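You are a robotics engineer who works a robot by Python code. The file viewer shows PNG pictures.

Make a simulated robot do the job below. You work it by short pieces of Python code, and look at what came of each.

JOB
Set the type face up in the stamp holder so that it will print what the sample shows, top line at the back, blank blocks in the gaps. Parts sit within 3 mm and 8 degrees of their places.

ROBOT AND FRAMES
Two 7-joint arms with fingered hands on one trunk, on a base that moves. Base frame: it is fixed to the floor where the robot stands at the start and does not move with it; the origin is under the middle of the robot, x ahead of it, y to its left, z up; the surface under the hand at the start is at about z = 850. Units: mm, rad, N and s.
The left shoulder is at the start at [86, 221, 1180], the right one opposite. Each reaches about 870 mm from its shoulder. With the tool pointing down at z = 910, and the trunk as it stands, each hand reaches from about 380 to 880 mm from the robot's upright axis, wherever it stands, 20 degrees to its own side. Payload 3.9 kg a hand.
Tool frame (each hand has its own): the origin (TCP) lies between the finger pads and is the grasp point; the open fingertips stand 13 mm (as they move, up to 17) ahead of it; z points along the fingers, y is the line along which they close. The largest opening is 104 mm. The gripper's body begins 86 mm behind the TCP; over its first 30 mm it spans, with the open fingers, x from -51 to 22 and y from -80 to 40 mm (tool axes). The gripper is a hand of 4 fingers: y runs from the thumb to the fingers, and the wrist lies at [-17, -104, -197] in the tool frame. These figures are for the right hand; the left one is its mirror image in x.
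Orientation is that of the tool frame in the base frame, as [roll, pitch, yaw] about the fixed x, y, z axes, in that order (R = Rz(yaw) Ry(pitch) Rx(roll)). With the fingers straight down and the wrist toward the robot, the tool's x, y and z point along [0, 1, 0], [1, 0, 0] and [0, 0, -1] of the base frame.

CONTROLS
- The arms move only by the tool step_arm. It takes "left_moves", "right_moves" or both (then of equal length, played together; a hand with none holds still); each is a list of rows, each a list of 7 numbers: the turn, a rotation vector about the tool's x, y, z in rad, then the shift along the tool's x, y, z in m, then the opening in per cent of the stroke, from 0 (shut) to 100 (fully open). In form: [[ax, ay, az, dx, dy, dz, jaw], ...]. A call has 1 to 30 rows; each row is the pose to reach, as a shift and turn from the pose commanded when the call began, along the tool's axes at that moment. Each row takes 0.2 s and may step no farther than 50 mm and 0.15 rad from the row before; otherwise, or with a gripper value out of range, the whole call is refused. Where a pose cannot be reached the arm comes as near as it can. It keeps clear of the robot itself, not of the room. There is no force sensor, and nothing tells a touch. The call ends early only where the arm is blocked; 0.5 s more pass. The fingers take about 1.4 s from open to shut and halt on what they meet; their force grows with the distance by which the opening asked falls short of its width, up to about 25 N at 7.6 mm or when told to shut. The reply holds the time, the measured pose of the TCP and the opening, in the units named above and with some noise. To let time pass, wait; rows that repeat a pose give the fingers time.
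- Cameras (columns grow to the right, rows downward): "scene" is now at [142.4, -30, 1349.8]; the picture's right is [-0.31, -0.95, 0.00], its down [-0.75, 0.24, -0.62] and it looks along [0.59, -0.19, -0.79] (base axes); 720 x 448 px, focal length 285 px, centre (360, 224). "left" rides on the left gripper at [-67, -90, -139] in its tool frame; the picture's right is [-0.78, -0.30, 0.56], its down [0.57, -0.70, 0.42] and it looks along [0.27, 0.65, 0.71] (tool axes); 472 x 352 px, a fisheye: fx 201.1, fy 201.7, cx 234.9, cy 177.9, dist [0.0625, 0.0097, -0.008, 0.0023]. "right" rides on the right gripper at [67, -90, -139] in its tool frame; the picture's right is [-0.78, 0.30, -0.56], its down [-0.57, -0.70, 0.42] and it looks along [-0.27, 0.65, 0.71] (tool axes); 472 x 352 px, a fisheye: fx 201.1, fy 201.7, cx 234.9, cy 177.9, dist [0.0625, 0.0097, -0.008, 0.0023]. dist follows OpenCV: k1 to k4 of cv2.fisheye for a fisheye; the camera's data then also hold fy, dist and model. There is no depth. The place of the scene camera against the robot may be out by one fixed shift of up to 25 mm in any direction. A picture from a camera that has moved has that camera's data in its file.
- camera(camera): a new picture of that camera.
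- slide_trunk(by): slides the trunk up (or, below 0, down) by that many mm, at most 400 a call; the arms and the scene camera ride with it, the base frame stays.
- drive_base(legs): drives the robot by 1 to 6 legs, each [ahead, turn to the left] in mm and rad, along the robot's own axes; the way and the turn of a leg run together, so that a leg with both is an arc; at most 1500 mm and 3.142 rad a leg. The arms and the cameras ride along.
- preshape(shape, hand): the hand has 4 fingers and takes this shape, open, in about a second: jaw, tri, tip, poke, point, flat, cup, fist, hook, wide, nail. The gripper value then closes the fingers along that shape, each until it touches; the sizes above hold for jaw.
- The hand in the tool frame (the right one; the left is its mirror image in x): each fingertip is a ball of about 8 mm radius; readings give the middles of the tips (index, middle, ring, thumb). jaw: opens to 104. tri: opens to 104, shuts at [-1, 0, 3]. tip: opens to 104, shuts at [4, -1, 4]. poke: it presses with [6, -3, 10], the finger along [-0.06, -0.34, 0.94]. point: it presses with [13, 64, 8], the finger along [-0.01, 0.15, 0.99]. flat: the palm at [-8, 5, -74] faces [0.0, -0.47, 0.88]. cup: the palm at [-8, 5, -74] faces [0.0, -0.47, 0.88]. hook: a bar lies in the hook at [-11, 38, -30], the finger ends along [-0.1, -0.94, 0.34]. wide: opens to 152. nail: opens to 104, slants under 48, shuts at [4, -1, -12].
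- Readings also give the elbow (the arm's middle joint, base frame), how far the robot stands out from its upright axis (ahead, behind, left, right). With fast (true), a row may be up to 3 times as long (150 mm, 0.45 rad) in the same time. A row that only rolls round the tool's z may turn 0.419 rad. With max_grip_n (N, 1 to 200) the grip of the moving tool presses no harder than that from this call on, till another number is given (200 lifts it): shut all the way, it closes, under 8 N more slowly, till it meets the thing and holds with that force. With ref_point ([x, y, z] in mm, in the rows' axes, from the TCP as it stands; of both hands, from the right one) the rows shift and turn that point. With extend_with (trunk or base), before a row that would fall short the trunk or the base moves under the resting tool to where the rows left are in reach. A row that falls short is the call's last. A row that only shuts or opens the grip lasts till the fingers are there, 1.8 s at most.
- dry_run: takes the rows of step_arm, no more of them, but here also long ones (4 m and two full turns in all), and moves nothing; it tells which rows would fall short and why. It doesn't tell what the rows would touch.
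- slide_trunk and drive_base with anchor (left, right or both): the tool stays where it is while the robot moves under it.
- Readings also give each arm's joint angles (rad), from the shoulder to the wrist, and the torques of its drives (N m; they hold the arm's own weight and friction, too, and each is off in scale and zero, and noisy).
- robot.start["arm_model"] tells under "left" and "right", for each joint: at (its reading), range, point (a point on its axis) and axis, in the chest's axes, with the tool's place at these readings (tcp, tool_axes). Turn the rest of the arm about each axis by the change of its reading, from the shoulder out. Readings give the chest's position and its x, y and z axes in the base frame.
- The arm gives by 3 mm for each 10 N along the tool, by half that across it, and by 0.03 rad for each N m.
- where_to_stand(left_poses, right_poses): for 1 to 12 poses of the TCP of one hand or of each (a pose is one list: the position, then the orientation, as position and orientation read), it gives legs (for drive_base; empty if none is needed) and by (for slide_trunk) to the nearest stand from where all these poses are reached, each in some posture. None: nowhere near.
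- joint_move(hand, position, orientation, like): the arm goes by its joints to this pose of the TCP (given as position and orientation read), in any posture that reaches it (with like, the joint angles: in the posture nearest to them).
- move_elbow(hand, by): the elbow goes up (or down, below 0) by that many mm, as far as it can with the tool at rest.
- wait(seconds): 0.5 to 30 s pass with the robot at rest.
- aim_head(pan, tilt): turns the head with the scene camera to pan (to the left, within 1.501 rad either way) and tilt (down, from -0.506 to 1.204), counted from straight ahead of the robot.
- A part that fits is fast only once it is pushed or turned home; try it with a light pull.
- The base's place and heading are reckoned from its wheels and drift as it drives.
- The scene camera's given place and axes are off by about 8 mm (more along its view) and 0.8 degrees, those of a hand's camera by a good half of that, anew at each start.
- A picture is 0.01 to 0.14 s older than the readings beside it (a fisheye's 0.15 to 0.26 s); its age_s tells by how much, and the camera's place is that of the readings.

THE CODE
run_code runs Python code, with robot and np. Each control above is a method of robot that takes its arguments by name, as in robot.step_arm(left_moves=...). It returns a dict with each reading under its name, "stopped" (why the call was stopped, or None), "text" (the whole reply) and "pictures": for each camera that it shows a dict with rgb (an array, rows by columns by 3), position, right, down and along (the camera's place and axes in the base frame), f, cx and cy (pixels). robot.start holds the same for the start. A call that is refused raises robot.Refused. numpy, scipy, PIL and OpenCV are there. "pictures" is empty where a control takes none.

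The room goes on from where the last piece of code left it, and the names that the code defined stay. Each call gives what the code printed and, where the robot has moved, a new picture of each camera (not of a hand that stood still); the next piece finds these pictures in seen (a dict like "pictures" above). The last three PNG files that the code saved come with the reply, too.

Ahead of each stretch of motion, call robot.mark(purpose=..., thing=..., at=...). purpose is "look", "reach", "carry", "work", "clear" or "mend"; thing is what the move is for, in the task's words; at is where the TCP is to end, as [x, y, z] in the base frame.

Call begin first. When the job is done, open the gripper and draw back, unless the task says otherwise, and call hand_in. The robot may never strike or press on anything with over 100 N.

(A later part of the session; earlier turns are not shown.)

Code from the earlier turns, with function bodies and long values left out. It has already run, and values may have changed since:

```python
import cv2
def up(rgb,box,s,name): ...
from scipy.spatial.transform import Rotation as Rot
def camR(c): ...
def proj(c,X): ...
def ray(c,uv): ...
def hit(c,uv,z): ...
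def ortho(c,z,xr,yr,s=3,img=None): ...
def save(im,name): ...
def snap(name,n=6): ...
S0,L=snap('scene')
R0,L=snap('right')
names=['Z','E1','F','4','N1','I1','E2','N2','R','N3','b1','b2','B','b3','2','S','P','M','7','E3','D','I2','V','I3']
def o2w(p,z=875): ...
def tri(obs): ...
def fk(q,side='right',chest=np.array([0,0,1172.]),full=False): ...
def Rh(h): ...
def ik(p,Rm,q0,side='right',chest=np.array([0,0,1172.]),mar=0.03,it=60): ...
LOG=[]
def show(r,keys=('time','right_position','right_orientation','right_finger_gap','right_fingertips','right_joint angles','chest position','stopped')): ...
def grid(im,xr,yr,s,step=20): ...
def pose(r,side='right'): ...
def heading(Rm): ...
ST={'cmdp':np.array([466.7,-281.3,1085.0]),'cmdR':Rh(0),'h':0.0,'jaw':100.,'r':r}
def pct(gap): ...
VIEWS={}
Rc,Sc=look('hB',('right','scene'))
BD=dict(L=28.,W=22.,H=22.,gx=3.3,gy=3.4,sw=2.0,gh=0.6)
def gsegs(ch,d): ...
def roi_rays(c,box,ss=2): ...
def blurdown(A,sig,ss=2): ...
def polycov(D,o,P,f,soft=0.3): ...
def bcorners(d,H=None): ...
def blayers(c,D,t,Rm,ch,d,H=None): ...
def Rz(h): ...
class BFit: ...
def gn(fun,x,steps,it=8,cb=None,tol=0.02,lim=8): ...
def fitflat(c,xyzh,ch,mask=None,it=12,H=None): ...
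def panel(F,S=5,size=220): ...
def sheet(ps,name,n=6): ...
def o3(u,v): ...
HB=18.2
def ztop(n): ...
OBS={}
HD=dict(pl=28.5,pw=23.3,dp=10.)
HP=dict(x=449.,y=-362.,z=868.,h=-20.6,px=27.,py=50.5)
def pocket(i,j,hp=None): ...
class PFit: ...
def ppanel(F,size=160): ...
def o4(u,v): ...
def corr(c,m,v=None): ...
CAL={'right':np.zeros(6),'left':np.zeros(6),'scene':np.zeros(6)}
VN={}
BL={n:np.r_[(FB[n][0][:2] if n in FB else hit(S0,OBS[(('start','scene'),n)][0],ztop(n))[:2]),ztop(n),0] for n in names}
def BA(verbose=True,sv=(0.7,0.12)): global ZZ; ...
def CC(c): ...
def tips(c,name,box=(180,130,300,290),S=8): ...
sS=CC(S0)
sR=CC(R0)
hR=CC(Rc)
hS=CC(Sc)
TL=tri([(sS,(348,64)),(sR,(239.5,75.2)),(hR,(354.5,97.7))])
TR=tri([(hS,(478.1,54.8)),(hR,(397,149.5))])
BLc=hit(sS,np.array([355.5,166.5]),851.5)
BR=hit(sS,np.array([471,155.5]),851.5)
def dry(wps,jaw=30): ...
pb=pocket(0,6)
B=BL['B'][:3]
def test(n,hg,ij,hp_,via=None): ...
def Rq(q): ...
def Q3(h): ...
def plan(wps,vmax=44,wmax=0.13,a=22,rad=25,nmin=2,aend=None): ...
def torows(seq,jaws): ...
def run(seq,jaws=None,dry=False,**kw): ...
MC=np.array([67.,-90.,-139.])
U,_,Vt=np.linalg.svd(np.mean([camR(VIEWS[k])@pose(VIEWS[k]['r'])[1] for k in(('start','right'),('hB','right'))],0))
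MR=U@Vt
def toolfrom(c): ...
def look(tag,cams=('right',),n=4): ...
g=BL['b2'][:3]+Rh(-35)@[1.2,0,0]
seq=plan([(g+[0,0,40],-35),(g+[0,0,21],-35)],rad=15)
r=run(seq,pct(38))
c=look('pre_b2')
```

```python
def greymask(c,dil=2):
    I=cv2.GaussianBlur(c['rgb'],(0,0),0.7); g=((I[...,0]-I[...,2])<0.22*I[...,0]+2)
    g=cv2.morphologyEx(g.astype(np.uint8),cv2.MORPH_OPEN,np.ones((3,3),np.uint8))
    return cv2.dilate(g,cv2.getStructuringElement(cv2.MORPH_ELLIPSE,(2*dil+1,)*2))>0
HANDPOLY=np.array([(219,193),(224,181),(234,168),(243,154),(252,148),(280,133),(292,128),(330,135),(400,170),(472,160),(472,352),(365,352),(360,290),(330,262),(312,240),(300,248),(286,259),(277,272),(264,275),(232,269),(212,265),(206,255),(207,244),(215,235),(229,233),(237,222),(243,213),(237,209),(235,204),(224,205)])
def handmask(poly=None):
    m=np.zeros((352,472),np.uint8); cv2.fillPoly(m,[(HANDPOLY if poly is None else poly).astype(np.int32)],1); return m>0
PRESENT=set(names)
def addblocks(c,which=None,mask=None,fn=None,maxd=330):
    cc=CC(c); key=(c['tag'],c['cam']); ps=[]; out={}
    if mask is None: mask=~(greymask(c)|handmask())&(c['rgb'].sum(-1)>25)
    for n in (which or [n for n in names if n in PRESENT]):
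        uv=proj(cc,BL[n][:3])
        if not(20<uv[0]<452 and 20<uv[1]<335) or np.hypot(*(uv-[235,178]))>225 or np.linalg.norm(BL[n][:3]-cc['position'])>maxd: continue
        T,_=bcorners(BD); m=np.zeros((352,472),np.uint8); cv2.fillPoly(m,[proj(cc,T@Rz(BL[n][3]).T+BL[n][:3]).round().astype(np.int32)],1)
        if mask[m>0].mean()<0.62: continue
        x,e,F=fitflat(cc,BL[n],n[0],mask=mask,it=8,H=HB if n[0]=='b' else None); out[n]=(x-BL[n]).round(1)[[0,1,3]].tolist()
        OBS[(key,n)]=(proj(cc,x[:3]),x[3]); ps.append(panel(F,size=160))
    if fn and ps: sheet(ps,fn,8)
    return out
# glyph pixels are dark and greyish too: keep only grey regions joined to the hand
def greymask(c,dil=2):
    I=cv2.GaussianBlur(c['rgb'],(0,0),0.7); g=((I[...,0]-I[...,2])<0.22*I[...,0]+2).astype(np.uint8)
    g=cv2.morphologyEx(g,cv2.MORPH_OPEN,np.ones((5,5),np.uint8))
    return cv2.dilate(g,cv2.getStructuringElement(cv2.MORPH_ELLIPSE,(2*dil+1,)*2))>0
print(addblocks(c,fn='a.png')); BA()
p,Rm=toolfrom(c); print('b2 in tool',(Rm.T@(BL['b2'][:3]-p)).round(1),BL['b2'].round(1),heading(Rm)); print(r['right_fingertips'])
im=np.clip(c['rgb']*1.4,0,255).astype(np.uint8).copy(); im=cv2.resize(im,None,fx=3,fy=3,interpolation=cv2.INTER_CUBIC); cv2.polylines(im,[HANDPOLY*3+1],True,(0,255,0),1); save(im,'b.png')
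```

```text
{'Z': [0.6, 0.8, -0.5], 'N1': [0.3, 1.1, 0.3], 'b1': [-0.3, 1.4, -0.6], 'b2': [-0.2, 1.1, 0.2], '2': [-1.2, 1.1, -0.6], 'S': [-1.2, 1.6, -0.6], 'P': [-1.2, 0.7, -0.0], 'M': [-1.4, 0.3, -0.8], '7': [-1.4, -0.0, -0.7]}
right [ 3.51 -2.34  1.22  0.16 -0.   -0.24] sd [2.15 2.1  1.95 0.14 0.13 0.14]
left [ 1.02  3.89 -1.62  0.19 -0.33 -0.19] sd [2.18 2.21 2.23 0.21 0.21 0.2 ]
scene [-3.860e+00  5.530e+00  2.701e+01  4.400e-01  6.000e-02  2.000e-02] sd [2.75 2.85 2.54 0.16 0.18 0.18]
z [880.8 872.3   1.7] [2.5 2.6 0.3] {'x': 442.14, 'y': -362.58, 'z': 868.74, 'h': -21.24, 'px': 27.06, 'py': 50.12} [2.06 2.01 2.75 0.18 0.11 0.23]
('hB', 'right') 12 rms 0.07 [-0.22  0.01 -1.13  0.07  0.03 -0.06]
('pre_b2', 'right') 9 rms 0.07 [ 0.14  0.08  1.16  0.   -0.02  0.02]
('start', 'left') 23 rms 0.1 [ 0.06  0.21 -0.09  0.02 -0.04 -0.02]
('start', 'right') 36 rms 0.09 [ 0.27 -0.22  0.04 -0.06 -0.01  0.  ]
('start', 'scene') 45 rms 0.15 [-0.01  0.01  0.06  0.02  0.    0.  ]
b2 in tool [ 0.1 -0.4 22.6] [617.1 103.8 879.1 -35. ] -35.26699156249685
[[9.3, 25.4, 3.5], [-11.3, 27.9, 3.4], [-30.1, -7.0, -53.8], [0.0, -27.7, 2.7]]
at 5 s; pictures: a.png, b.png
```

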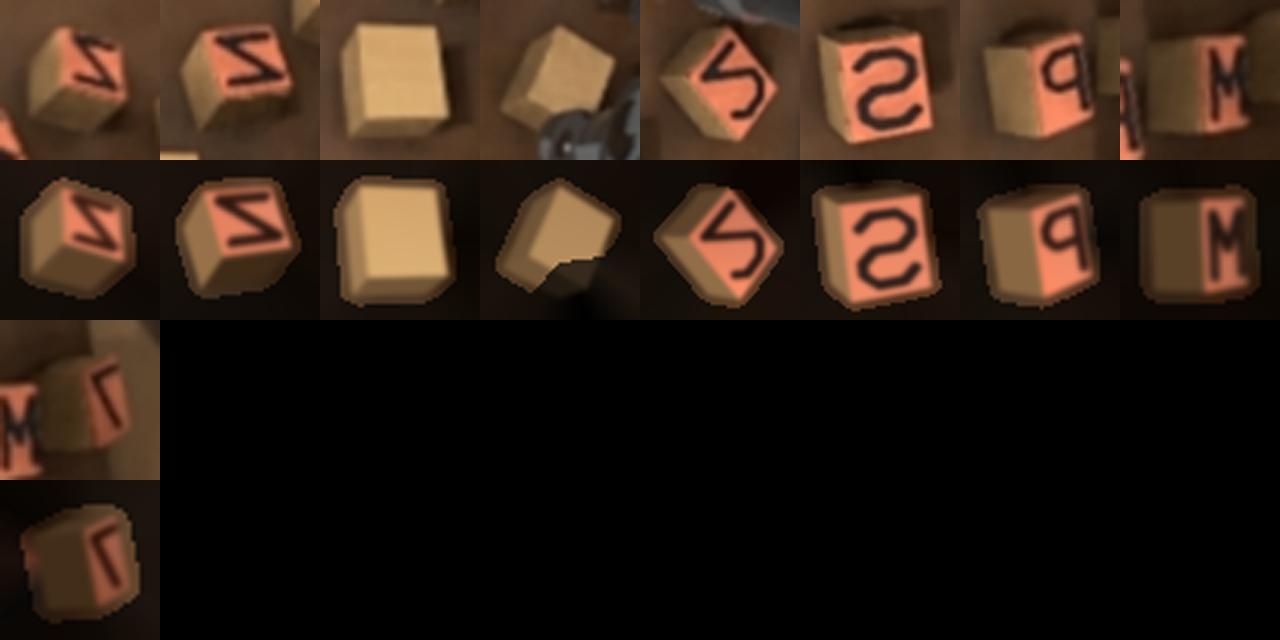

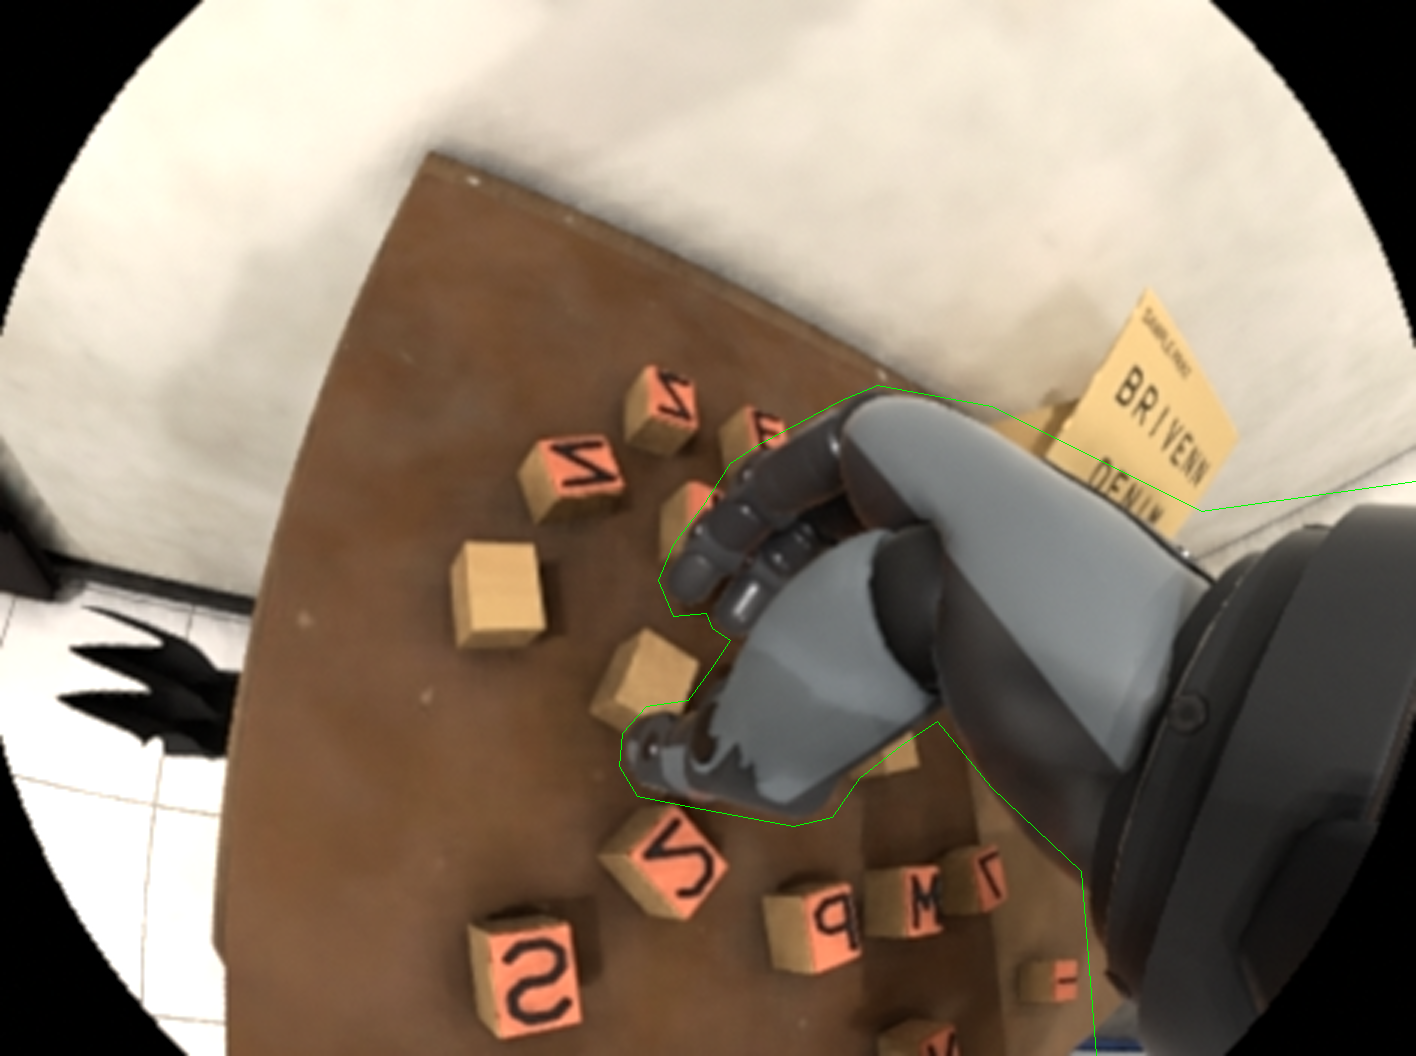

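```python
def vtool(c):  # tool pose as the picture places it on the map
    return toolfrom(corr(c,np.zeros(6),VN.get((c['tag'],c['cam']))))
def toolcam(c):  # the calibrated hand camera in the tool frame
    d=dict(c); d['position']=MC.copy(); d['right'],d['down'],d['along']=MR; return corr(d,CAL['right'])
p,Rm=vtool(c); print('vis tool - cmd',(p-ST['cmdp']).round(1),(Rm.T@(BL['b2'][:3]-p)).round(1))
g=BL['b2'][:3]+Rh(-35)@[1.2,0,1.2]-(p-ST['cmdp']); print(g)
seq=plan([(g,-35)],a=14,nmin=3); n=len(seq)
r=run(seq+[seq[-1]],[pct(38)]*n+[0],max_grip_n=10); print(r['right_fingertips'])
c=look('g_b2')
def tips(c,name,box=(180,150,290,280),S=9):
    r=c['r']; k=toolcam(c); x0,y0,x1,y1=box
    im=cv2.resize(np.clip(255*(c['rgb'][y0:y1,x0:x1]/255)**0.7,0,255).astype(np.uint8),None,fx=S,fy=S,interpolation=cv2.INTER_CUBIC)
    for t in r['right_fingertips']:
        X=np.array(t); d=X-k['position']; d/=np.linalg.norm(d); a=np.cross(d,[0,0,1]); a/=np.linalg.norm(a); b=np.cross(d,a); th=np.linspace(0,6.3,40)[:,None]
        uv=(proj(k,X+8*(a*np.cos(th)+b*np.sin(th)))-[x0,y0]+0.5)*S; cv2.polylines(im,[uv.astype(np.int32)],False,(0,255,0),1)
    save(im,name)
tips(c,'a.png')
```

```text
vis tool - cmd [ 0.4 -1.3  1. ] [ 0.6 -1.2 21.9]
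[617.39836209 106.11862752 876.89227356]
t 7.2 rows 4 p [617.8 105.  877.2] err [ 0.4 -1.1  0.3] rot [-0.27  0.01 -0.28] gap 21.7 chest [0.7, 0.4, 1171.7] q [ 1.26  0.08 -1.3   1.16  0.62 -1.69  1.91]
[[9.0, 21.9, 4.8], [-10.9, 19.8, 3.8], [-29.3, -7.1, -56.4], [-0.2, -18.9, 3.0]]
 cam-derived tool - cmd [ 0.5 -0.5  0.8] [-0.27  0.03 -0.25]
at 7 s; pictures: scene, right, a.png
```

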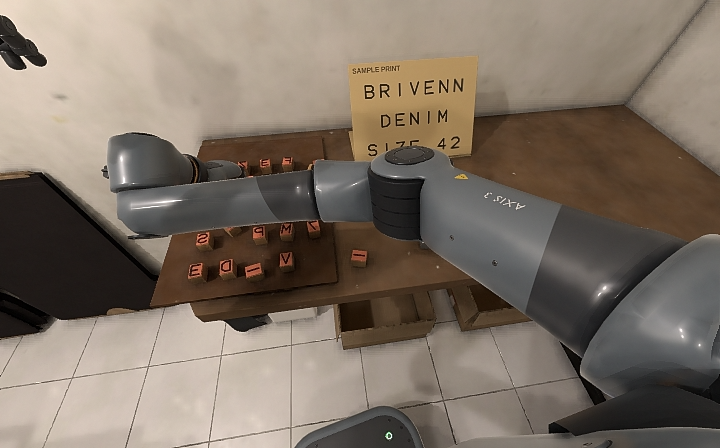

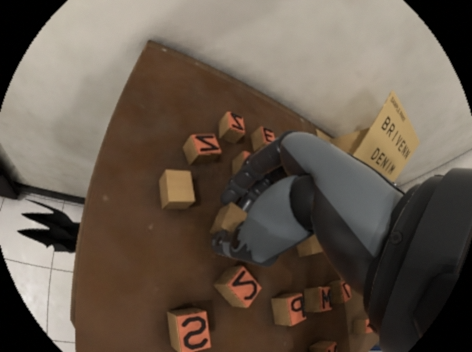

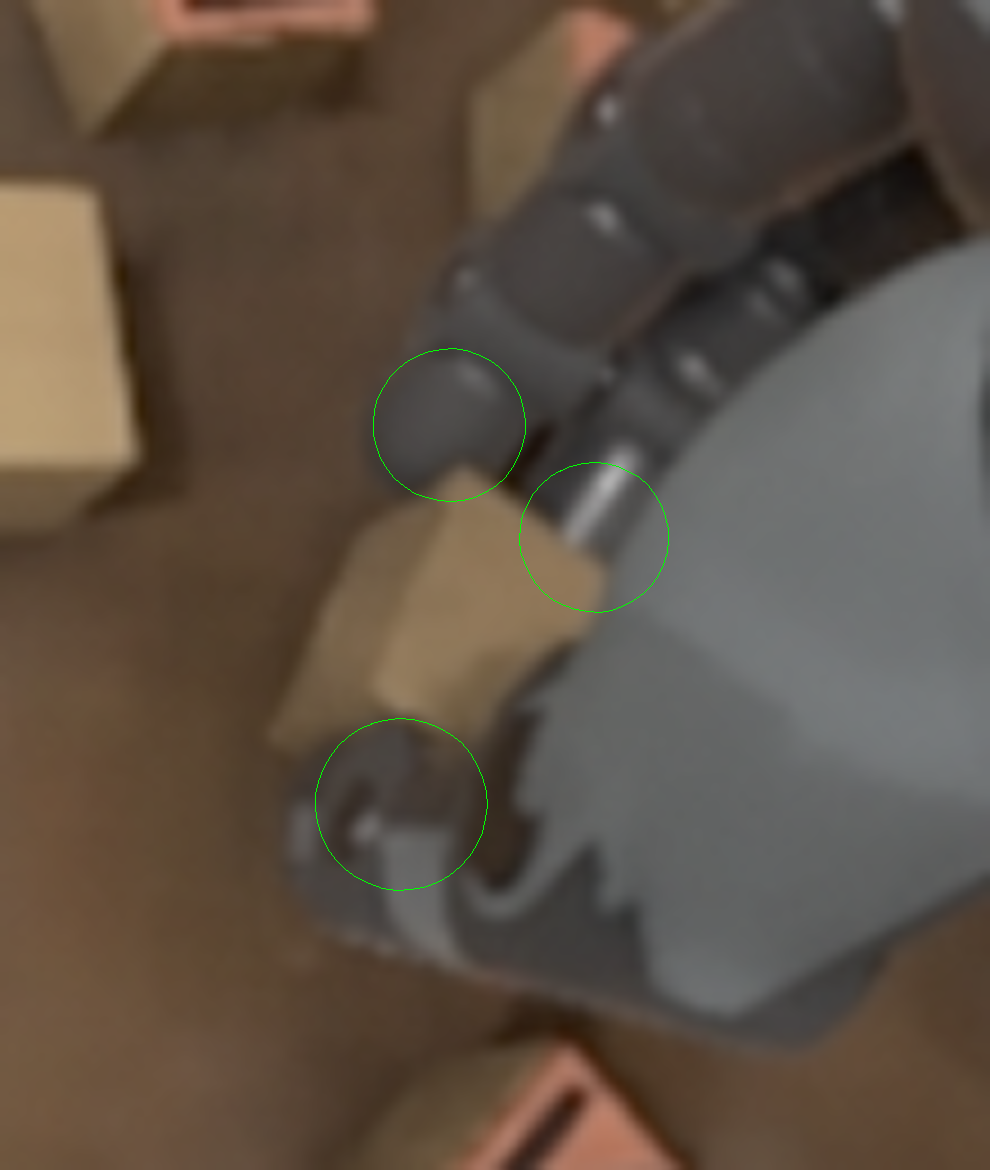

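```python
def z9(P): return np.array(P,float)/9+[180,150]-0.5
THUMB=np.r_[z9([(275,800),(300,745),(345,712),(400,695),(430,725),(465,725),(495,675),(575,615),(605,545),(665,450),(800,310),(960,235)]),[(292,128),(330,135),(400,170),(472,160),(472,352),(365,352),(360,290),(330,262),(312,240),(300,248),(286,259),(277,272),(264,275),(232,265),(214,258),(209,248)]]
FING=np.r_[z9([(400,520),(350,470),(360,390),(420,270),(560,110),(700,-30)]),[(280,131),(295,128),(290,178),(250,215),(246,212),(232,201)]]
def polymask(*polys,dil=0):
    m=np.zeros((352,472),np.uint8)
    for P in polys: cv2.fillPoly(m,[np.round(np.array(P)*8).astype(np.int32)],1,shift=3)
    if dil: m=cv2.dilate(m,cv2.getStructuringElement(cv2.MORPH_ELLIPSE,(2*dil+1,)*2))
    return m>0
PRESENT.discard('b2')
print(addblocks(c)); BA()
def blkR(dh): return Rh(0).T@Rz(dh)   # block axes in the tool frame for letter heading = hand heading + dh
def held_flat(c,n):
    cc=CC(c); x,e,F=fitflat(cc,BL[n],n[0],mask=~polymask(THUMB),it=12,H=HB if n[0]=='b' else None); p,Rm=vtool(c)
    t=Rm.T@(x[:3]-p); Rb=Rm.T@Rz(x[3]); print(n,'moved',(x-BL[n]).round(1),'in tool',t.round(2),'dh',round(x[3]-heading(Rm),1),'e',round(e,1)); return t,Rb,F
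def held_fit(c,n,t0,R0,sp=(2,2,0.7),sr=(3,3,4),mask=None,it=10,sig=14.):
    k=toolcam(c); F=BFit(k,t0,R0,n[0],H=HB if n[0]=='b' else None,mask=~polymask(THUMB) if mask is None else mask,pad=2)
    P=lambda x:(t0+x[:3],Rot.from_rotvec(np.radians(x[3:])).as_matrix()@R0)
    def cb(x,kk):
        if kk in(2,4,6): F.setmask(*P(x))
        if kk>=2: F.reweight(*P(x))
    x,Hs=gn(lambda x:np.r_[F.res(*P(x)).ravel()/sig,x/np.r_[sp,sr]],np.zeros(6),[.15,.15,.15,.5,.5,.5],it,cb)
    F.pose=P(x); F.reweight(*F.pose); sd=np.sqrt(np.diag(np.linalg.inv(Hs)))*[.15,.15,.15,.5,.5,.5]
    print(' held change',x.round(2),'sd',sd.round(2),'e',np.sqrt(np.mean(np.minimum(F.e,40)**2)).round(1)); return F.pose[0],F.pose[1],F
t,Rb,F=held_flat(c,'b2'); t2,Rb2,F2=held_fit(c,'b2',t,Rb); HELD=dict(n='b2',t=t,R=Rb)
sheet([panel(F,size=400),panel(F2,size=400)],'a.png',2)
```

```text
{'Z': [-0.5, 0.2, -0.8], 'E1': [-0.3, 0.2, -1.9], 'N1': [-0.5, 0.1, 0.4], 'b1': [-0.5, 0.2, 0.1], '2': [-0.4, -0.0, -0.5], 'S': [-0.3, -0.0, -0.2], 'P': [-0.4, -0.2, 0.4], 'M': [-0.4, -0.5, -0.7], '7': [-0.3, -0.6, 1.1]}
right [ 3.51 -2.26  1.18  0.16  0.02 -0.26] sd [2.14 2.08 1.94 0.13 0.12 0.13]
left [ 0.99  4.   -1.67  0.2  -0.33 -0.19] sd [2.16 2.18 2.23 0.21 0.21 0.2 ]
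scene [-3.770e+00  5.650e+00  2.692e+01  4.500e-01  7.000e-02  2.000e-02] sd [2.75 2.8  2.5  0.16 0.18 0.18]
z [880.7 872.2   1.7] [2.4 2.5 0.3] {'x': 442.03, 'y': -362.57, 'z': 868.65, 'h': -21.22, 'px': 27.06, 'py': 50.12} [2.02 1.98 2.7  0.18 0.11 0.23]
('g_b2', 'right') 9 rms 0.04 [ 0.05 -0.18  0.03 -0.01  0.02 -0.06]
('hB', 'right') 12 rms 0.07 [-0.22  0.09 -1.16  0.08  0.03 -0.04]
('pre_b2', 'right') 9 rms 0.07 [ 0.1   0.16  1.12  0.01 -0.03  0.04]
('start', 'left') 23 rms 0.1 [ 0.05  0.22 -0.09  0.02 -0.04 -0.02]
('start', 'right') 36 rms 0.09 [ 0.27 -0.19  0.07 -0.06 -0.02  0.03]
('start', 'scene') 45 rms 0.15 [-0.01  0.01  0.06  0.02  0.    0.  ]
b2 moved [ 0.1 -0.   0.  -2.7] in tool [-2.03  0.19 -1.24] dh -2.4 e 10.7
 held change [ 0.17 -0.53 -0.6  -0.15  0.68  0.13] sd [0.25 0.4  0.56 0.94 0.54 0.59] e 10.3
at 7 s; pictures: a.png
```

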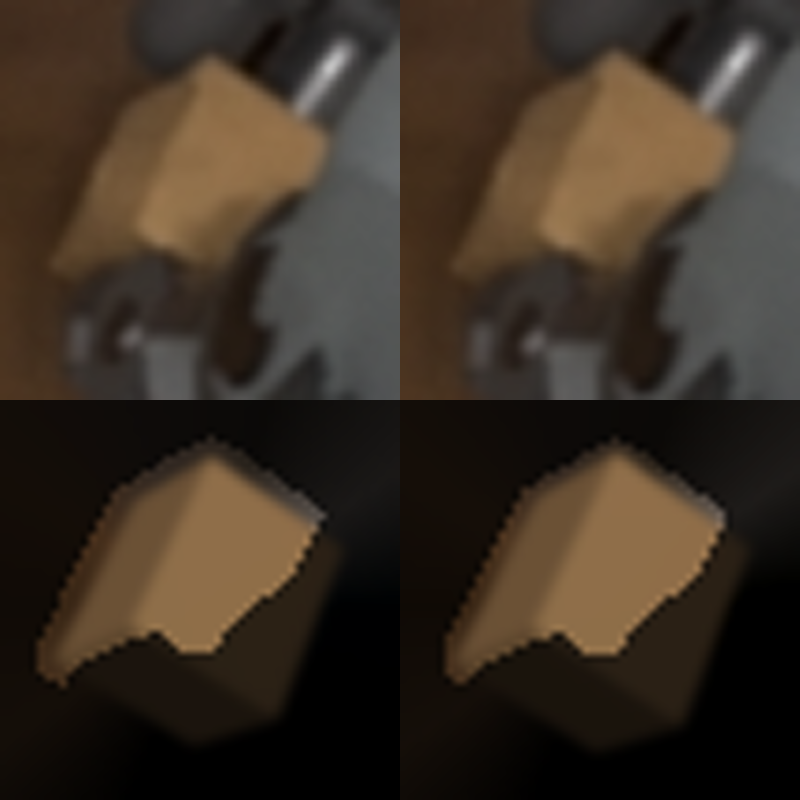

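```python
def place_pose(ij,above,letter_h=None,t=None,Rb=None,near=None):
    """tool pose that sets the held block upright with its bottom 'above' mm over the rim"""
    t=HELD['t'] if t is None else t; Rb=HELD['R'] if Rb is None else Rb
    lh=HP['h']+HELD.get('flip',0) if letter_h is None else letter_h; H=HB if HELD['n'][0]=='b' else BD['H']
    Rt=Rz(lh)@Rb.T; p=pocket(*ij)+[0,0,H+above]-Rt@t
    return p,toq(Rt,near)
def toq(Rt,near=None):
    h=heading(Rt); near=h if near is None else near; h=near+(h-near+180)%360-180
    for _ in range(4):
        v=np.degrees(Rot.from_matrix(Rh(h).T@Rt).as_rotvec()); h-=v[2]
    return np.array([h,v[0],v[1]])
p,q=place_pose((1,6),8); print(p,q); q[1:]=0
robot.mark(purpose='carry',thing='blank block',at=(p-[0,0,14]).round().tolist())
s0=ST['cmdp']
seq=plan([(np.r_[s0[:2],935],ST['q']),(np.r_[p[:2],928],q),(p,q)],rad=[28,30]); print(len(seq),run(seq,dry=True))
```

```text
[ 413.11857117 -436.26814743  893.59914327] [-18.85311091  -0.14893409  -0.18387568]
18 every row is in reach
at 7 s; pictures: scene
```

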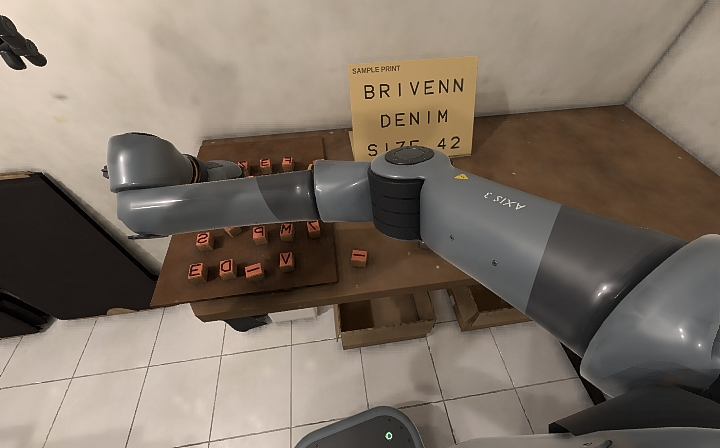

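```python
r=run(seq); c=look('p_b2'); print(r['right_fingertips'],r['right_elbow'])
up(np.clip(c['rgb']*1.3,0,255).astype(np.uint8),(60,100,320,352),5,'a.png')
t,Rb,F=held_fit(c,'b2',HELD['t'],HELD['R']); sheet([panel(F,size=400)],'b.png',1)
```

```text
t 11.8 rows 18 p [ 413.4 -437.4  895.6] err [ 0.3 -1.1  2. ] rot [-0.31  0.14 -0.1 ] gap 21.7 chest [-0.4, 0.5, 1169.9] q [ 0.26  2.27 -1.1   2.37  0.24 -0.39  1.96]
 cam-derived tool - cmd [-0.3 -1.4  0.5] [-0.29 -0.01 -0.23]
[[9.1, 19.8, 3.3], [-10.7, 18.9, 3.8], [-29.4, -3.5, -65.3], [-0.2, -18.9, 3.0]] [63.9, -460.6, 1340.2]
 held change [-1.21 -0.26 -0.48  2.66  4.68  2.42] sd [0.29 0.39 0.58 0.92 1.   0.61] e 10.9
at 12 s; pictures: scene, right, a.png, b.png
```

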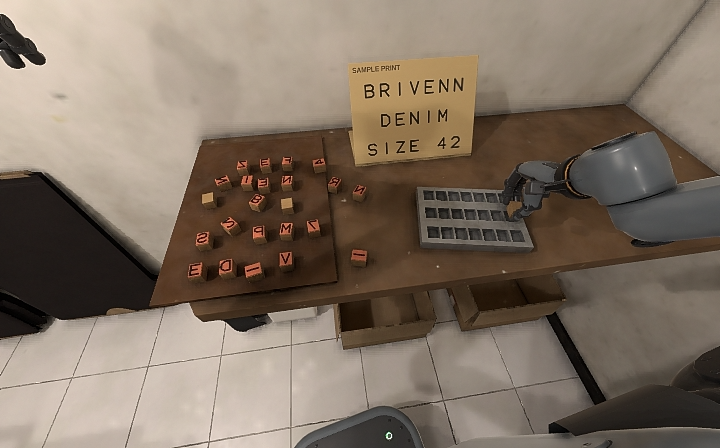

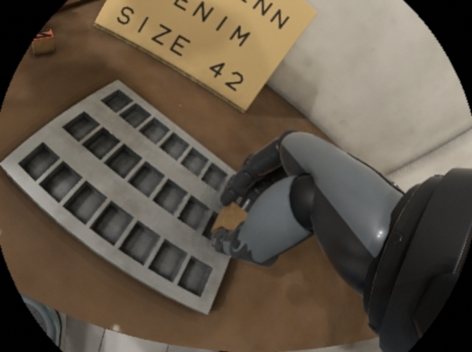

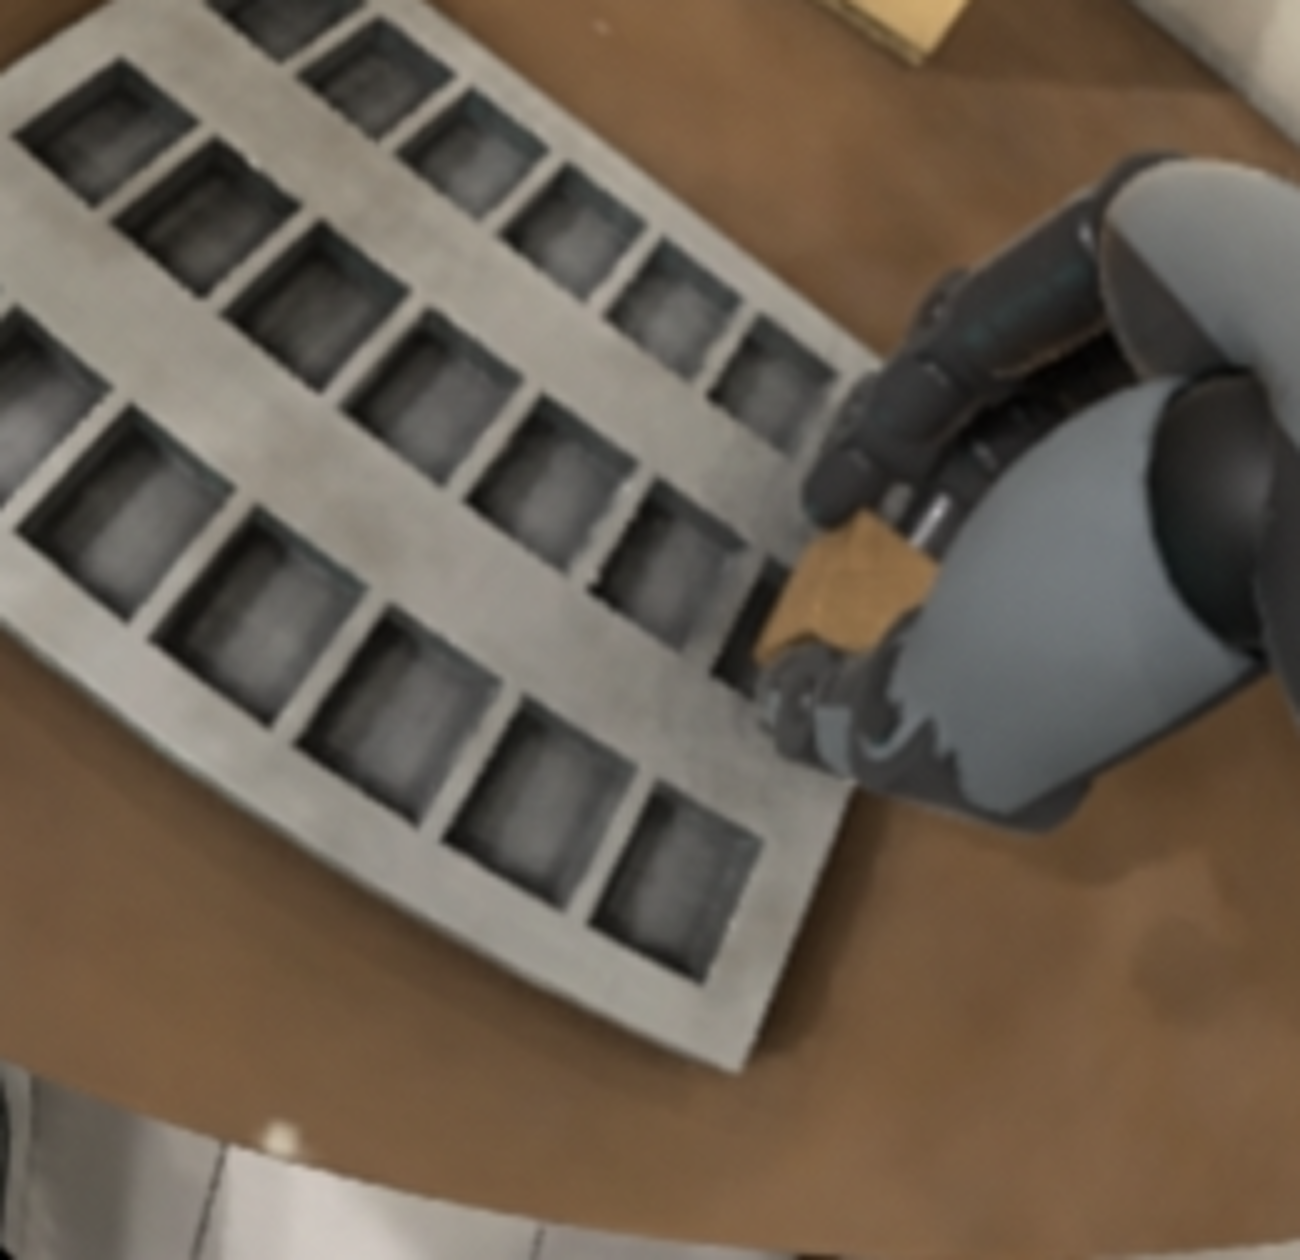

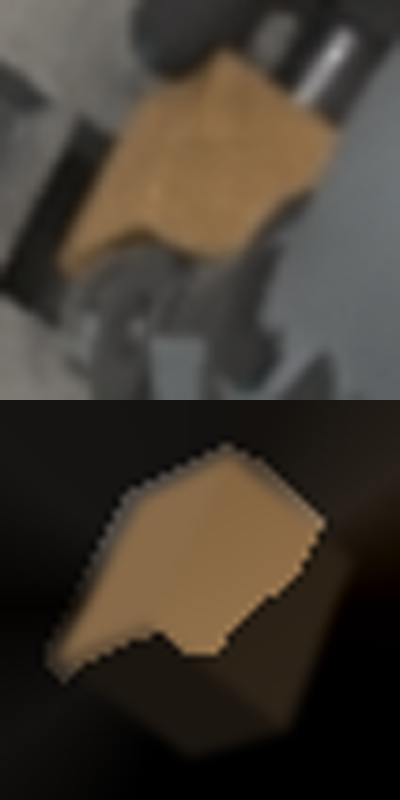

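```python
def crop(c,box,S,gam=0.7):
    x0,y0,x1,y1=box; return cv2.resize(np.clip(255*(c['rgb'][y0:y1,x0:x1]/255)**gam,0,255).astype(np.uint8),None,fx=S,fy=S,interpolation=cv2.INTER_CUBIC)
def drawbox(im,k,t,Rb,H,box,S,col=(0,255,0),d=None):
    T,Bt=bcorners(d or BD,H); uv=((proj(k,np.r_[T,Bt]@Rb.T+t)-box[:2]+0.5)*S).astype(np.int32)
    for a,b in((0,1),(1,2),(2,3),(3,0),(4,5),(5,6),(6,7),(7,4),(0,4),(1,5),(2,6),(3,7)): cv2.line(im,tuple(uv[a].tolist()),tuple(uv[b].tolist()),col,1)
    return im
box=(200,180,260,250); c0=VIEWS[('g_b2','right')]
save(np.vstack([np.hstack([crop(c0,box,10),crop(c,box,10)]),np.hstack([drawbox(crop(c0,box,10),toolcam(c),HELD['t'],HELD['R'],HB,box,10),drawbox(crop(c,box,10),toolcam(c),t,Rb,HB,box,10)])]),'a.png')
FILLED={}
def blockpoly(cc,t,Rb,H):
    T,Bt=bcorners(BD,H); return cv2.convexHull(proj(cc,np.r_[T,Bt]@Rb.T+t).astype(np.float32))[:,0]
def addpockets(c,fn=None,mask=None,minvis=0.8):
    cc=CC(c); key=(c['tag'],c['cam']); ps=[]; Fs={}
    if mask is None:
        polys=[THUMB,FING,HANDPOLY,z9([(250,740),(460,440),(620,560),(420,850)])]+[blockpoly(cc,pocket(*ij)+[0,0,12.5],Rz(HP['h']),14) for ij in FILLED]
        mask=~polymask(*polys,dil=2)&(c['rgb'].sum(-1)>12)
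    for i in range(3):
        for j in range(7):
            if (i,j) in FILLED: continue
            uv=proj(cc,pocket(i,j))
            if not(22<uv[0]<450 and 22<uv[1]<332) or np.hypot(*(uv-[235,178]))>220: continue
            F=PFit(cc,pocket(i,j),HP['h'],mask)
            if F.m.sum()<minvis*F.full.sum(): continue
            p=F.fit(); OBS[(key,(i,j))]=(proj(cc,p),None); ps.append(ppanel(F)); Fs[(i,j)]=F
    if fn and ps: sheet(ps,fn,8)
    return Fs
HD.update(pl=28.2,pw=23.1,dp=9.)
Fs=addpockets(c,'b.png'); print({k:(F.x.round(1).tolist(),round(F.e,1)) for k,F in Fs.items()})
x,_=gn(lambda x:np.concatenate([F.res(F.x,dict(pl=x[0],pw=x[1],dp=x[2])) for F in Fs.values()]),[28.2,23.1,9],[.2,.2,.5]); print(x)
Sp=look('p_b2',('scene',)); up(np.clip(Sp['rgb']*1.3,0,255).astype(np.uint8),(470,160,570,260),11,'c.png')
```

```text
{(0, 0): ([-3.1, 0.2], np.float64(4.3)), (0, 1): ([-3.2, 0.5], np.float64(5.1)), (0, 2): ([-3.2, 0.5], np.float64(9.9)), (0, 3): ([-3.2, 0.7], np.float64(11.7)), (0, 4): ([-3.2, 0.9], np.float64(8.3)), (0, 5): ([-3.2, 0.9], np.float64(7.0)), (1, 0): ([-3.0, 0.1], np.float64(7.1)), (1, 1): ([-3.0, 0.5], np.float64(7.0)), (1, 2): ([-2.9, 0.7], np.float64(7.7)), (1, 3): ([1.6, 0.2], np.float64(17.1)), (1, 4): ([2.0, 0.4], np.float64(15.4)), (1, 5): ([-0.0, 0.6], np.float64(15.6)), (2, 0): ([-2.6, 0.3], np.float64(8.0)), (2, 1): ([-2.7, 0.6], np.float64(11.9)), (2, 2): ([-2.3, 0.7], np.float64(13.1)), (2, 3): ([-2.8, 1.0], np.float64(14.0)), (2, 4): ([-1.3, 0.8], np.float64(16.4)), (2, 5): ([-2.3, 0.7], np.float64(8.2)), (2, 6): ([-2.7, 0.9], np.float64(6.3))}
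[28.17592091 22.97725157  9.19150673]
at 12 s; pictures: a.png, b.png, c.png
```

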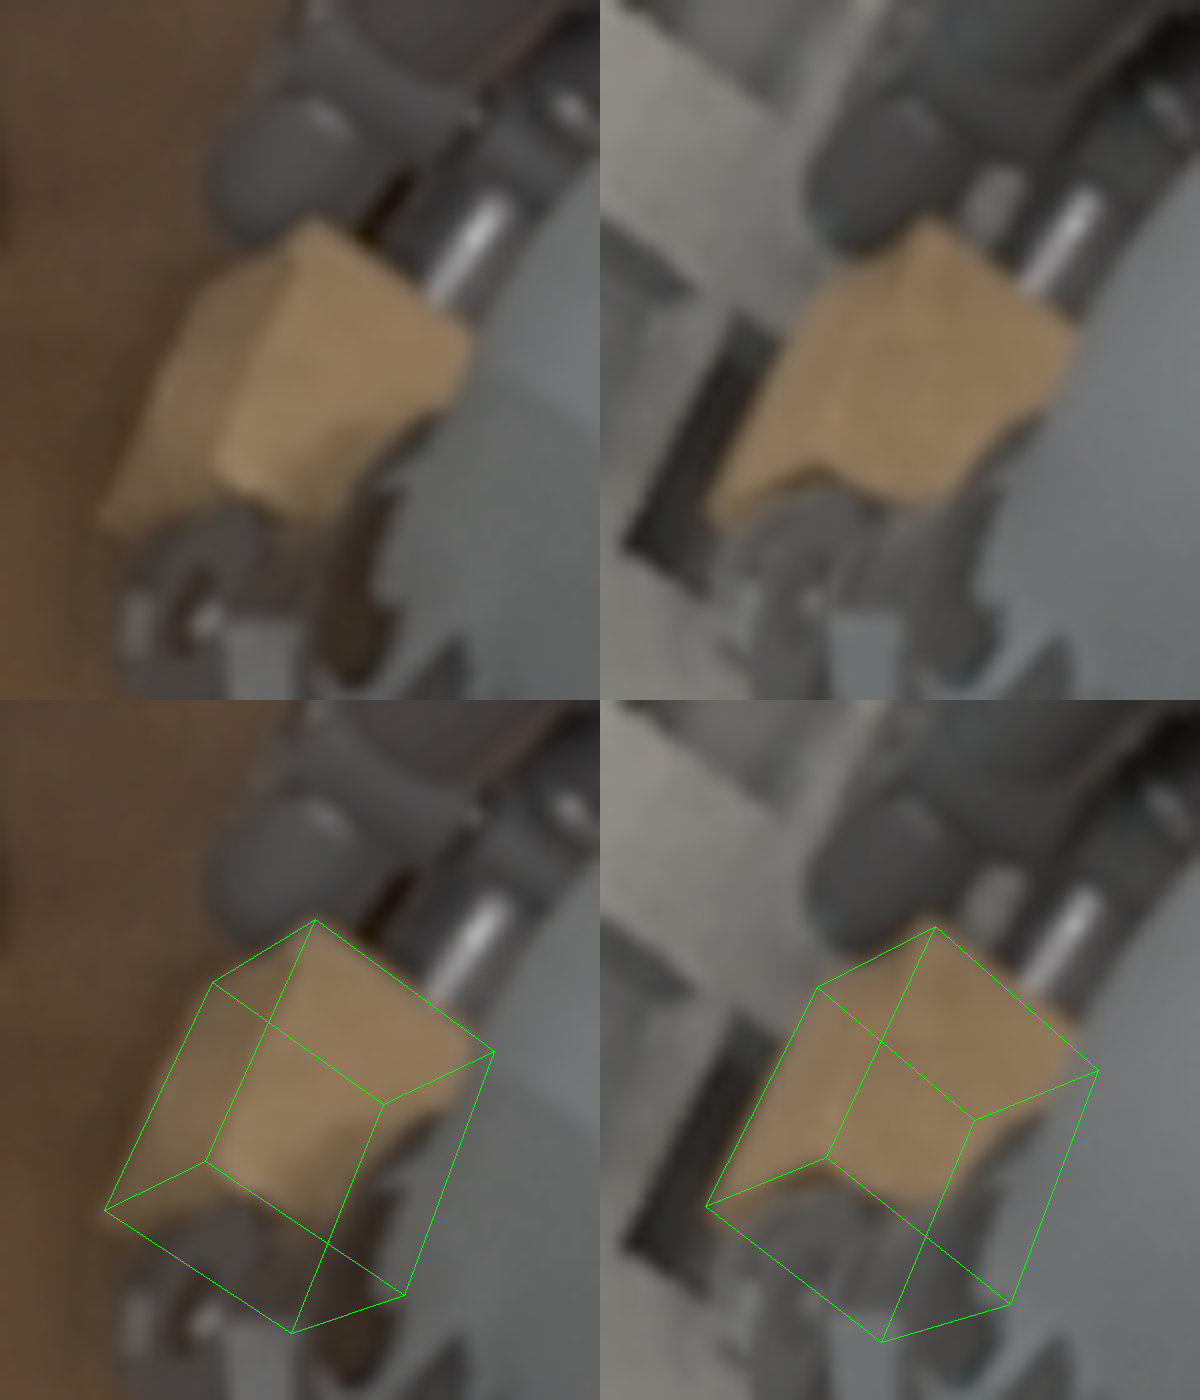

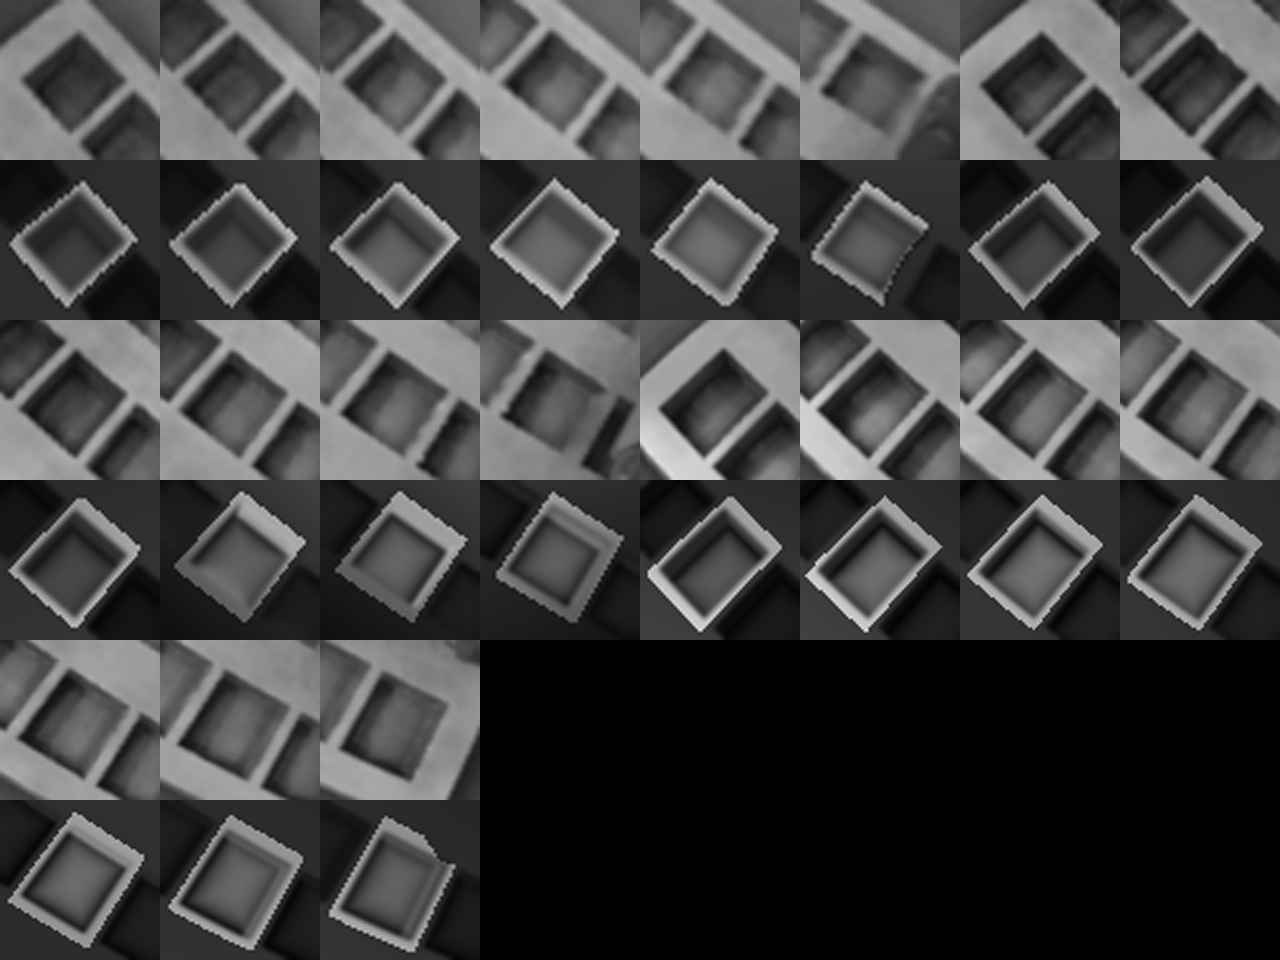

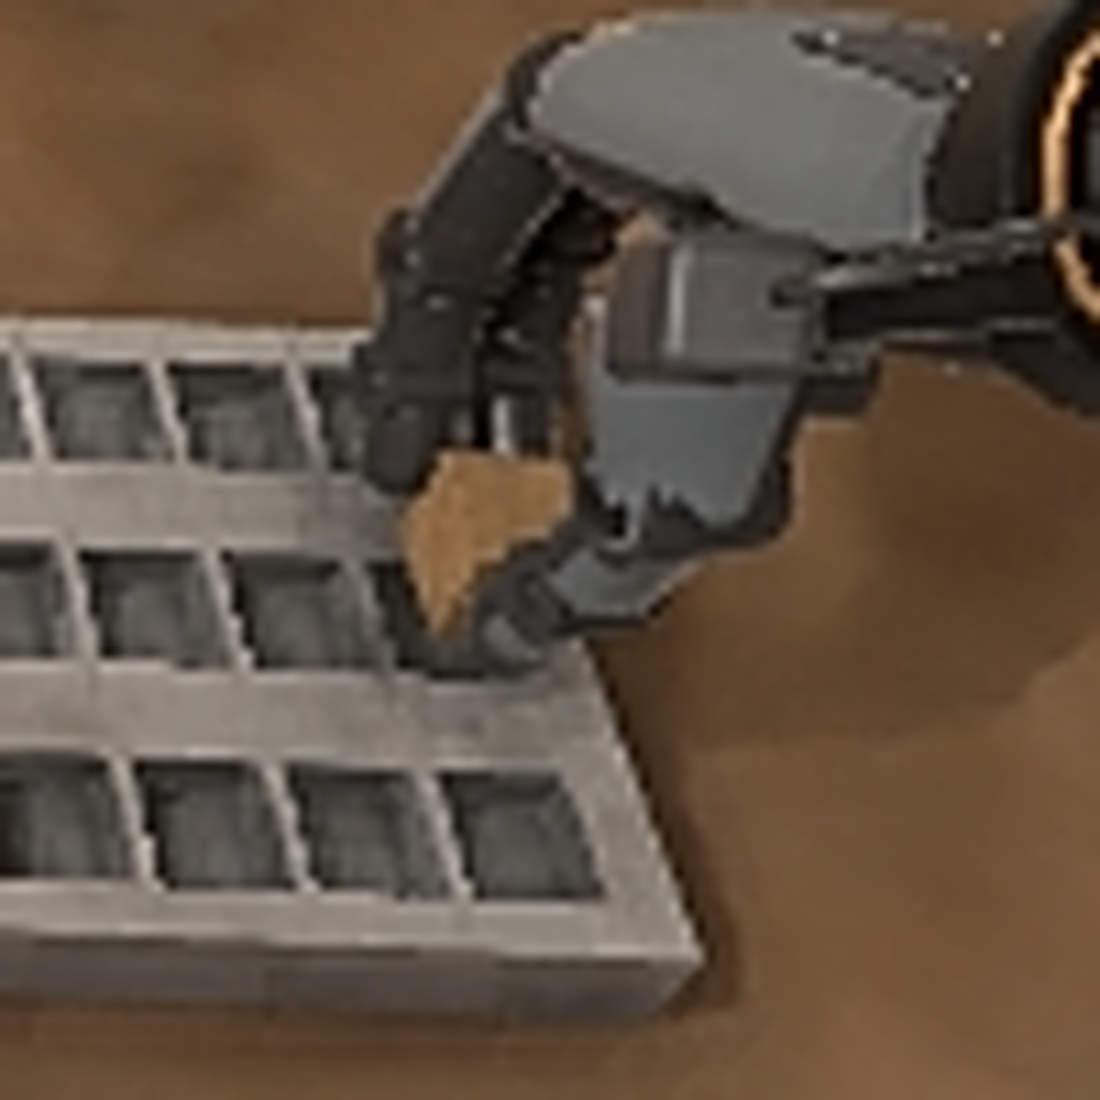

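```python
def holdermask(c):
    cc=CC(c); polys=[THUMB,FING,HANDPOLY,z9([(250,740),(460,440),(620,560),(420,850)])]+[blockpoly(cc,pocket(*ij)+[0,0,12.5],Rz(HP['h']),14) for ij in FILLED]
    return ~polymask(*polys,dil=2)&(c['rgb'].sum(-1)>12)
def coarse(c,mask,rng=6):
    """common shift of the pocket grid by the contrast across the rims"""
    cc=CC(c); G=np.log(c['rgb'].mean(-1)+8).astype(np.float32); A=[];Bq=[]
    for i in range(3):
        for j in range(7):
            if (i,j) in FILLED: continue
            for s in np.linspace(-.8,.8,7):
                for sg in(1,-1):
                    for a,b in(([sg*(HD['pl']/2-1.2),s*HD['pw']/2,0],[sg*(HD['pl']/2+1.5),s*HD['pw']/2,0]),([s*HD['pl']/2,sg*(HD['pw']/2-1.2),0],[s*HD['pl']/2,sg*(HD['pw']/2+1.5),0])):
                        A.append(pocket(i,j)+Rz(HP['h'])@a); Bq.append(pocket(i,j)+Rz(HP['h'])@b)
    A=np.array(A);Bq=np.array(Bq); uv=proj(cc,A).round().astype(int); ok=(uv[:,0]>8)&(uv[:,0]<463)&(uv[:,1]>8)&(uv[:,1]<343); ok[ok]=mask[uv[ok,1],uv[ok,0]]; A=A[ok];Bq=Bq[ok]
    def samp(X):
        uv=proj(cc,X).astype(np.float32); return cv2.remap(G,uv[None,:,0],uv[None,:,1],cv2.INTER_LINEAR,borderMode=cv2.BORDER_REPLICATE)[0]
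    best=max((np.mean(samp(Bq+[dx,dy,0])-samp(A+[dx,dy,0])),dx,dy) for dx in np.arange(-rng,rng+.1,.5) for dy in np.arange(-rng,rng+.1,.5))
    return np.array([best[1],best[2],0])
def addpockets(c,fn=None,mask=None,minvis=0.8,rng=6):
    cc=CC(c); key=(c['tag'],c['cam']); ps=[]; Fs={}; mask=holdermask(c) if mask is None else mask; d0=coarse(c,mask,rng) if rng else np.zeros(3)
    for k in [k for k in OBS if k[0]==key and isinstance(k[1],tuple)]: del OBS[k]
    for i in range(3):
        for j in range(7):
            if (i,j) in FILLED: continue
            uv=proj(cc,pocket(i,j))
            if not(22<uv[0]<450 and 22<uv[1]<332) or np.hypot(*(uv-[235,178]))>220: continue
            F=PFit(cc,pocket(i,j)+d0,HP['h'],mask)
            if F.m.sum()<minvis*F.full.sum(): continue
            p=F.fit(); OBS[(key,(i,j))]=(proj(cc,p),None); ps.append(ppanel(F)); Fs[(i,j)]=F
    if fn and ps: sheet(ps,fn,8)
    print(' coarse',d0,'pockets',len(Fs)); return Fs
Fs=addpockets(c); BA(); Fs=addpockets(c,'b.png',rng=0); print({k:(F.x.round(1).tolist(),round(float(F.e),1)) for k,F in Fs.items()})
x,_=gn(lambda x:np.concatenate([F.res(F.x,dict(pl=x[0],pw=x[1],dp=x[2])) for F in Fs.values()]),[28.2,23.1,9],[.2,.2,.5]); print(x)
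box=(60,150,220,300); im=crop(c,box,8,0.6); cc=CC(c)
for i in range(3):
    for j in range(7):
        if (i+j)%2: drawbox(im,cc,pocket(i,j),Rz(HP['h']),x[2],box,8,d=dict(L=x[0],W=x[1]))
save(im,'a.png')
```

```text
coarse [-2.5  1.5  0. ] pockets 19
right [ 3.09 -3.56  1.3   0.24 -0.03 -0.43] sd [1.97 1.89 1.88 0.1  0.1  0.1 ]
left [ 0.46  3.73 -0.75  0.07 -0.35 -0.33] sd [2.07 2.08 2.13 0.2  0.2  0.18]
scene [-6.24  5.56 27.47  0.44 -0.04 -0.15] sd [2.32 2.49 2.29 0.16 0.16 0.15]
z [881.2 872.5   1.7] [2.3 2.4 0.3] {'x': 441.6, 'y': -360.71, 'z': 868.93, 'h': -21.45, 'px': 27.01, 'py': 50.03} [1.77 1.69 2.37 0.12 0.07 0.15]
('g_b2', 'right') 9 rms 0.04 [ 0.06 -0.25 -0.03 -0.    0.   -0.05]
('hB', 'right') 12 rms 0.07 [-0.22  0.22 -1.22  0.1   0.03 -0.04]
('p_b2', 'right') 19 rms 0.1 [ 0.53 -0.31  0.26 -0.08 -0.01 -0.04]
('pre_b2', 'right') 9 rms 0.07 [ 0.11  0.12  1.07  0.02 -0.04  0.05]
('start', 'left') 23 rms 0.1 [ 0.02  0.2  -0.04  0.01 -0.04 -0.04]
('start', 'right') 36 rms 0.09 [-0.32  0.02 -0.01 -0.01  0.02  0.02]
('start', 'scene') 45 rms 0.15 [-0.01  0.01  0.06  0.02 -0.   -0.01]
 coarse [0. 0. 0.] pockets 19
{(0, 0): ([0.1, -0.1], 4.2), (0, 1): ([-0.0, 0.0], 5.1), (0, 2): ([0.1, -0.0], 9.8), (0, 3): ([0.1, 0.0], 10.8), (0, 4): ([-0.0, 0.1], 8.4), (0, 5): ([-0.0, -0.0], 6.9), (1, 0): ([-0.0, -0.2], 6.9), (1, 1): ([-0.1, 0.0], 6.9), (1, 2): ([0.0, 0.1], 7.5), (1, 3): ([-0.1, 0.2], 12.2), (1, 4): ([0.0, 0.0], 10.9), (1, 5): ([0.0, -0.1], 9.8), (2, 0): ([0.1, -0.2], 7.9), (2, 1): ([0.0, 0.0], 11.9), (2, 2): ([-0.0, -0.0], 11.6), (2, 3): ([-0.1, 0.2], 13.7), (2, 4): ([-0.0, 0.0], 11.1), (2, 5): ([0.0, -0.2], 6.8), (2, 6): ([0.0, -0.1], 6.1)}
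[28.02965142 22.88303101 12.15706115]
at 12 s; pictures: b.png, a.png
```

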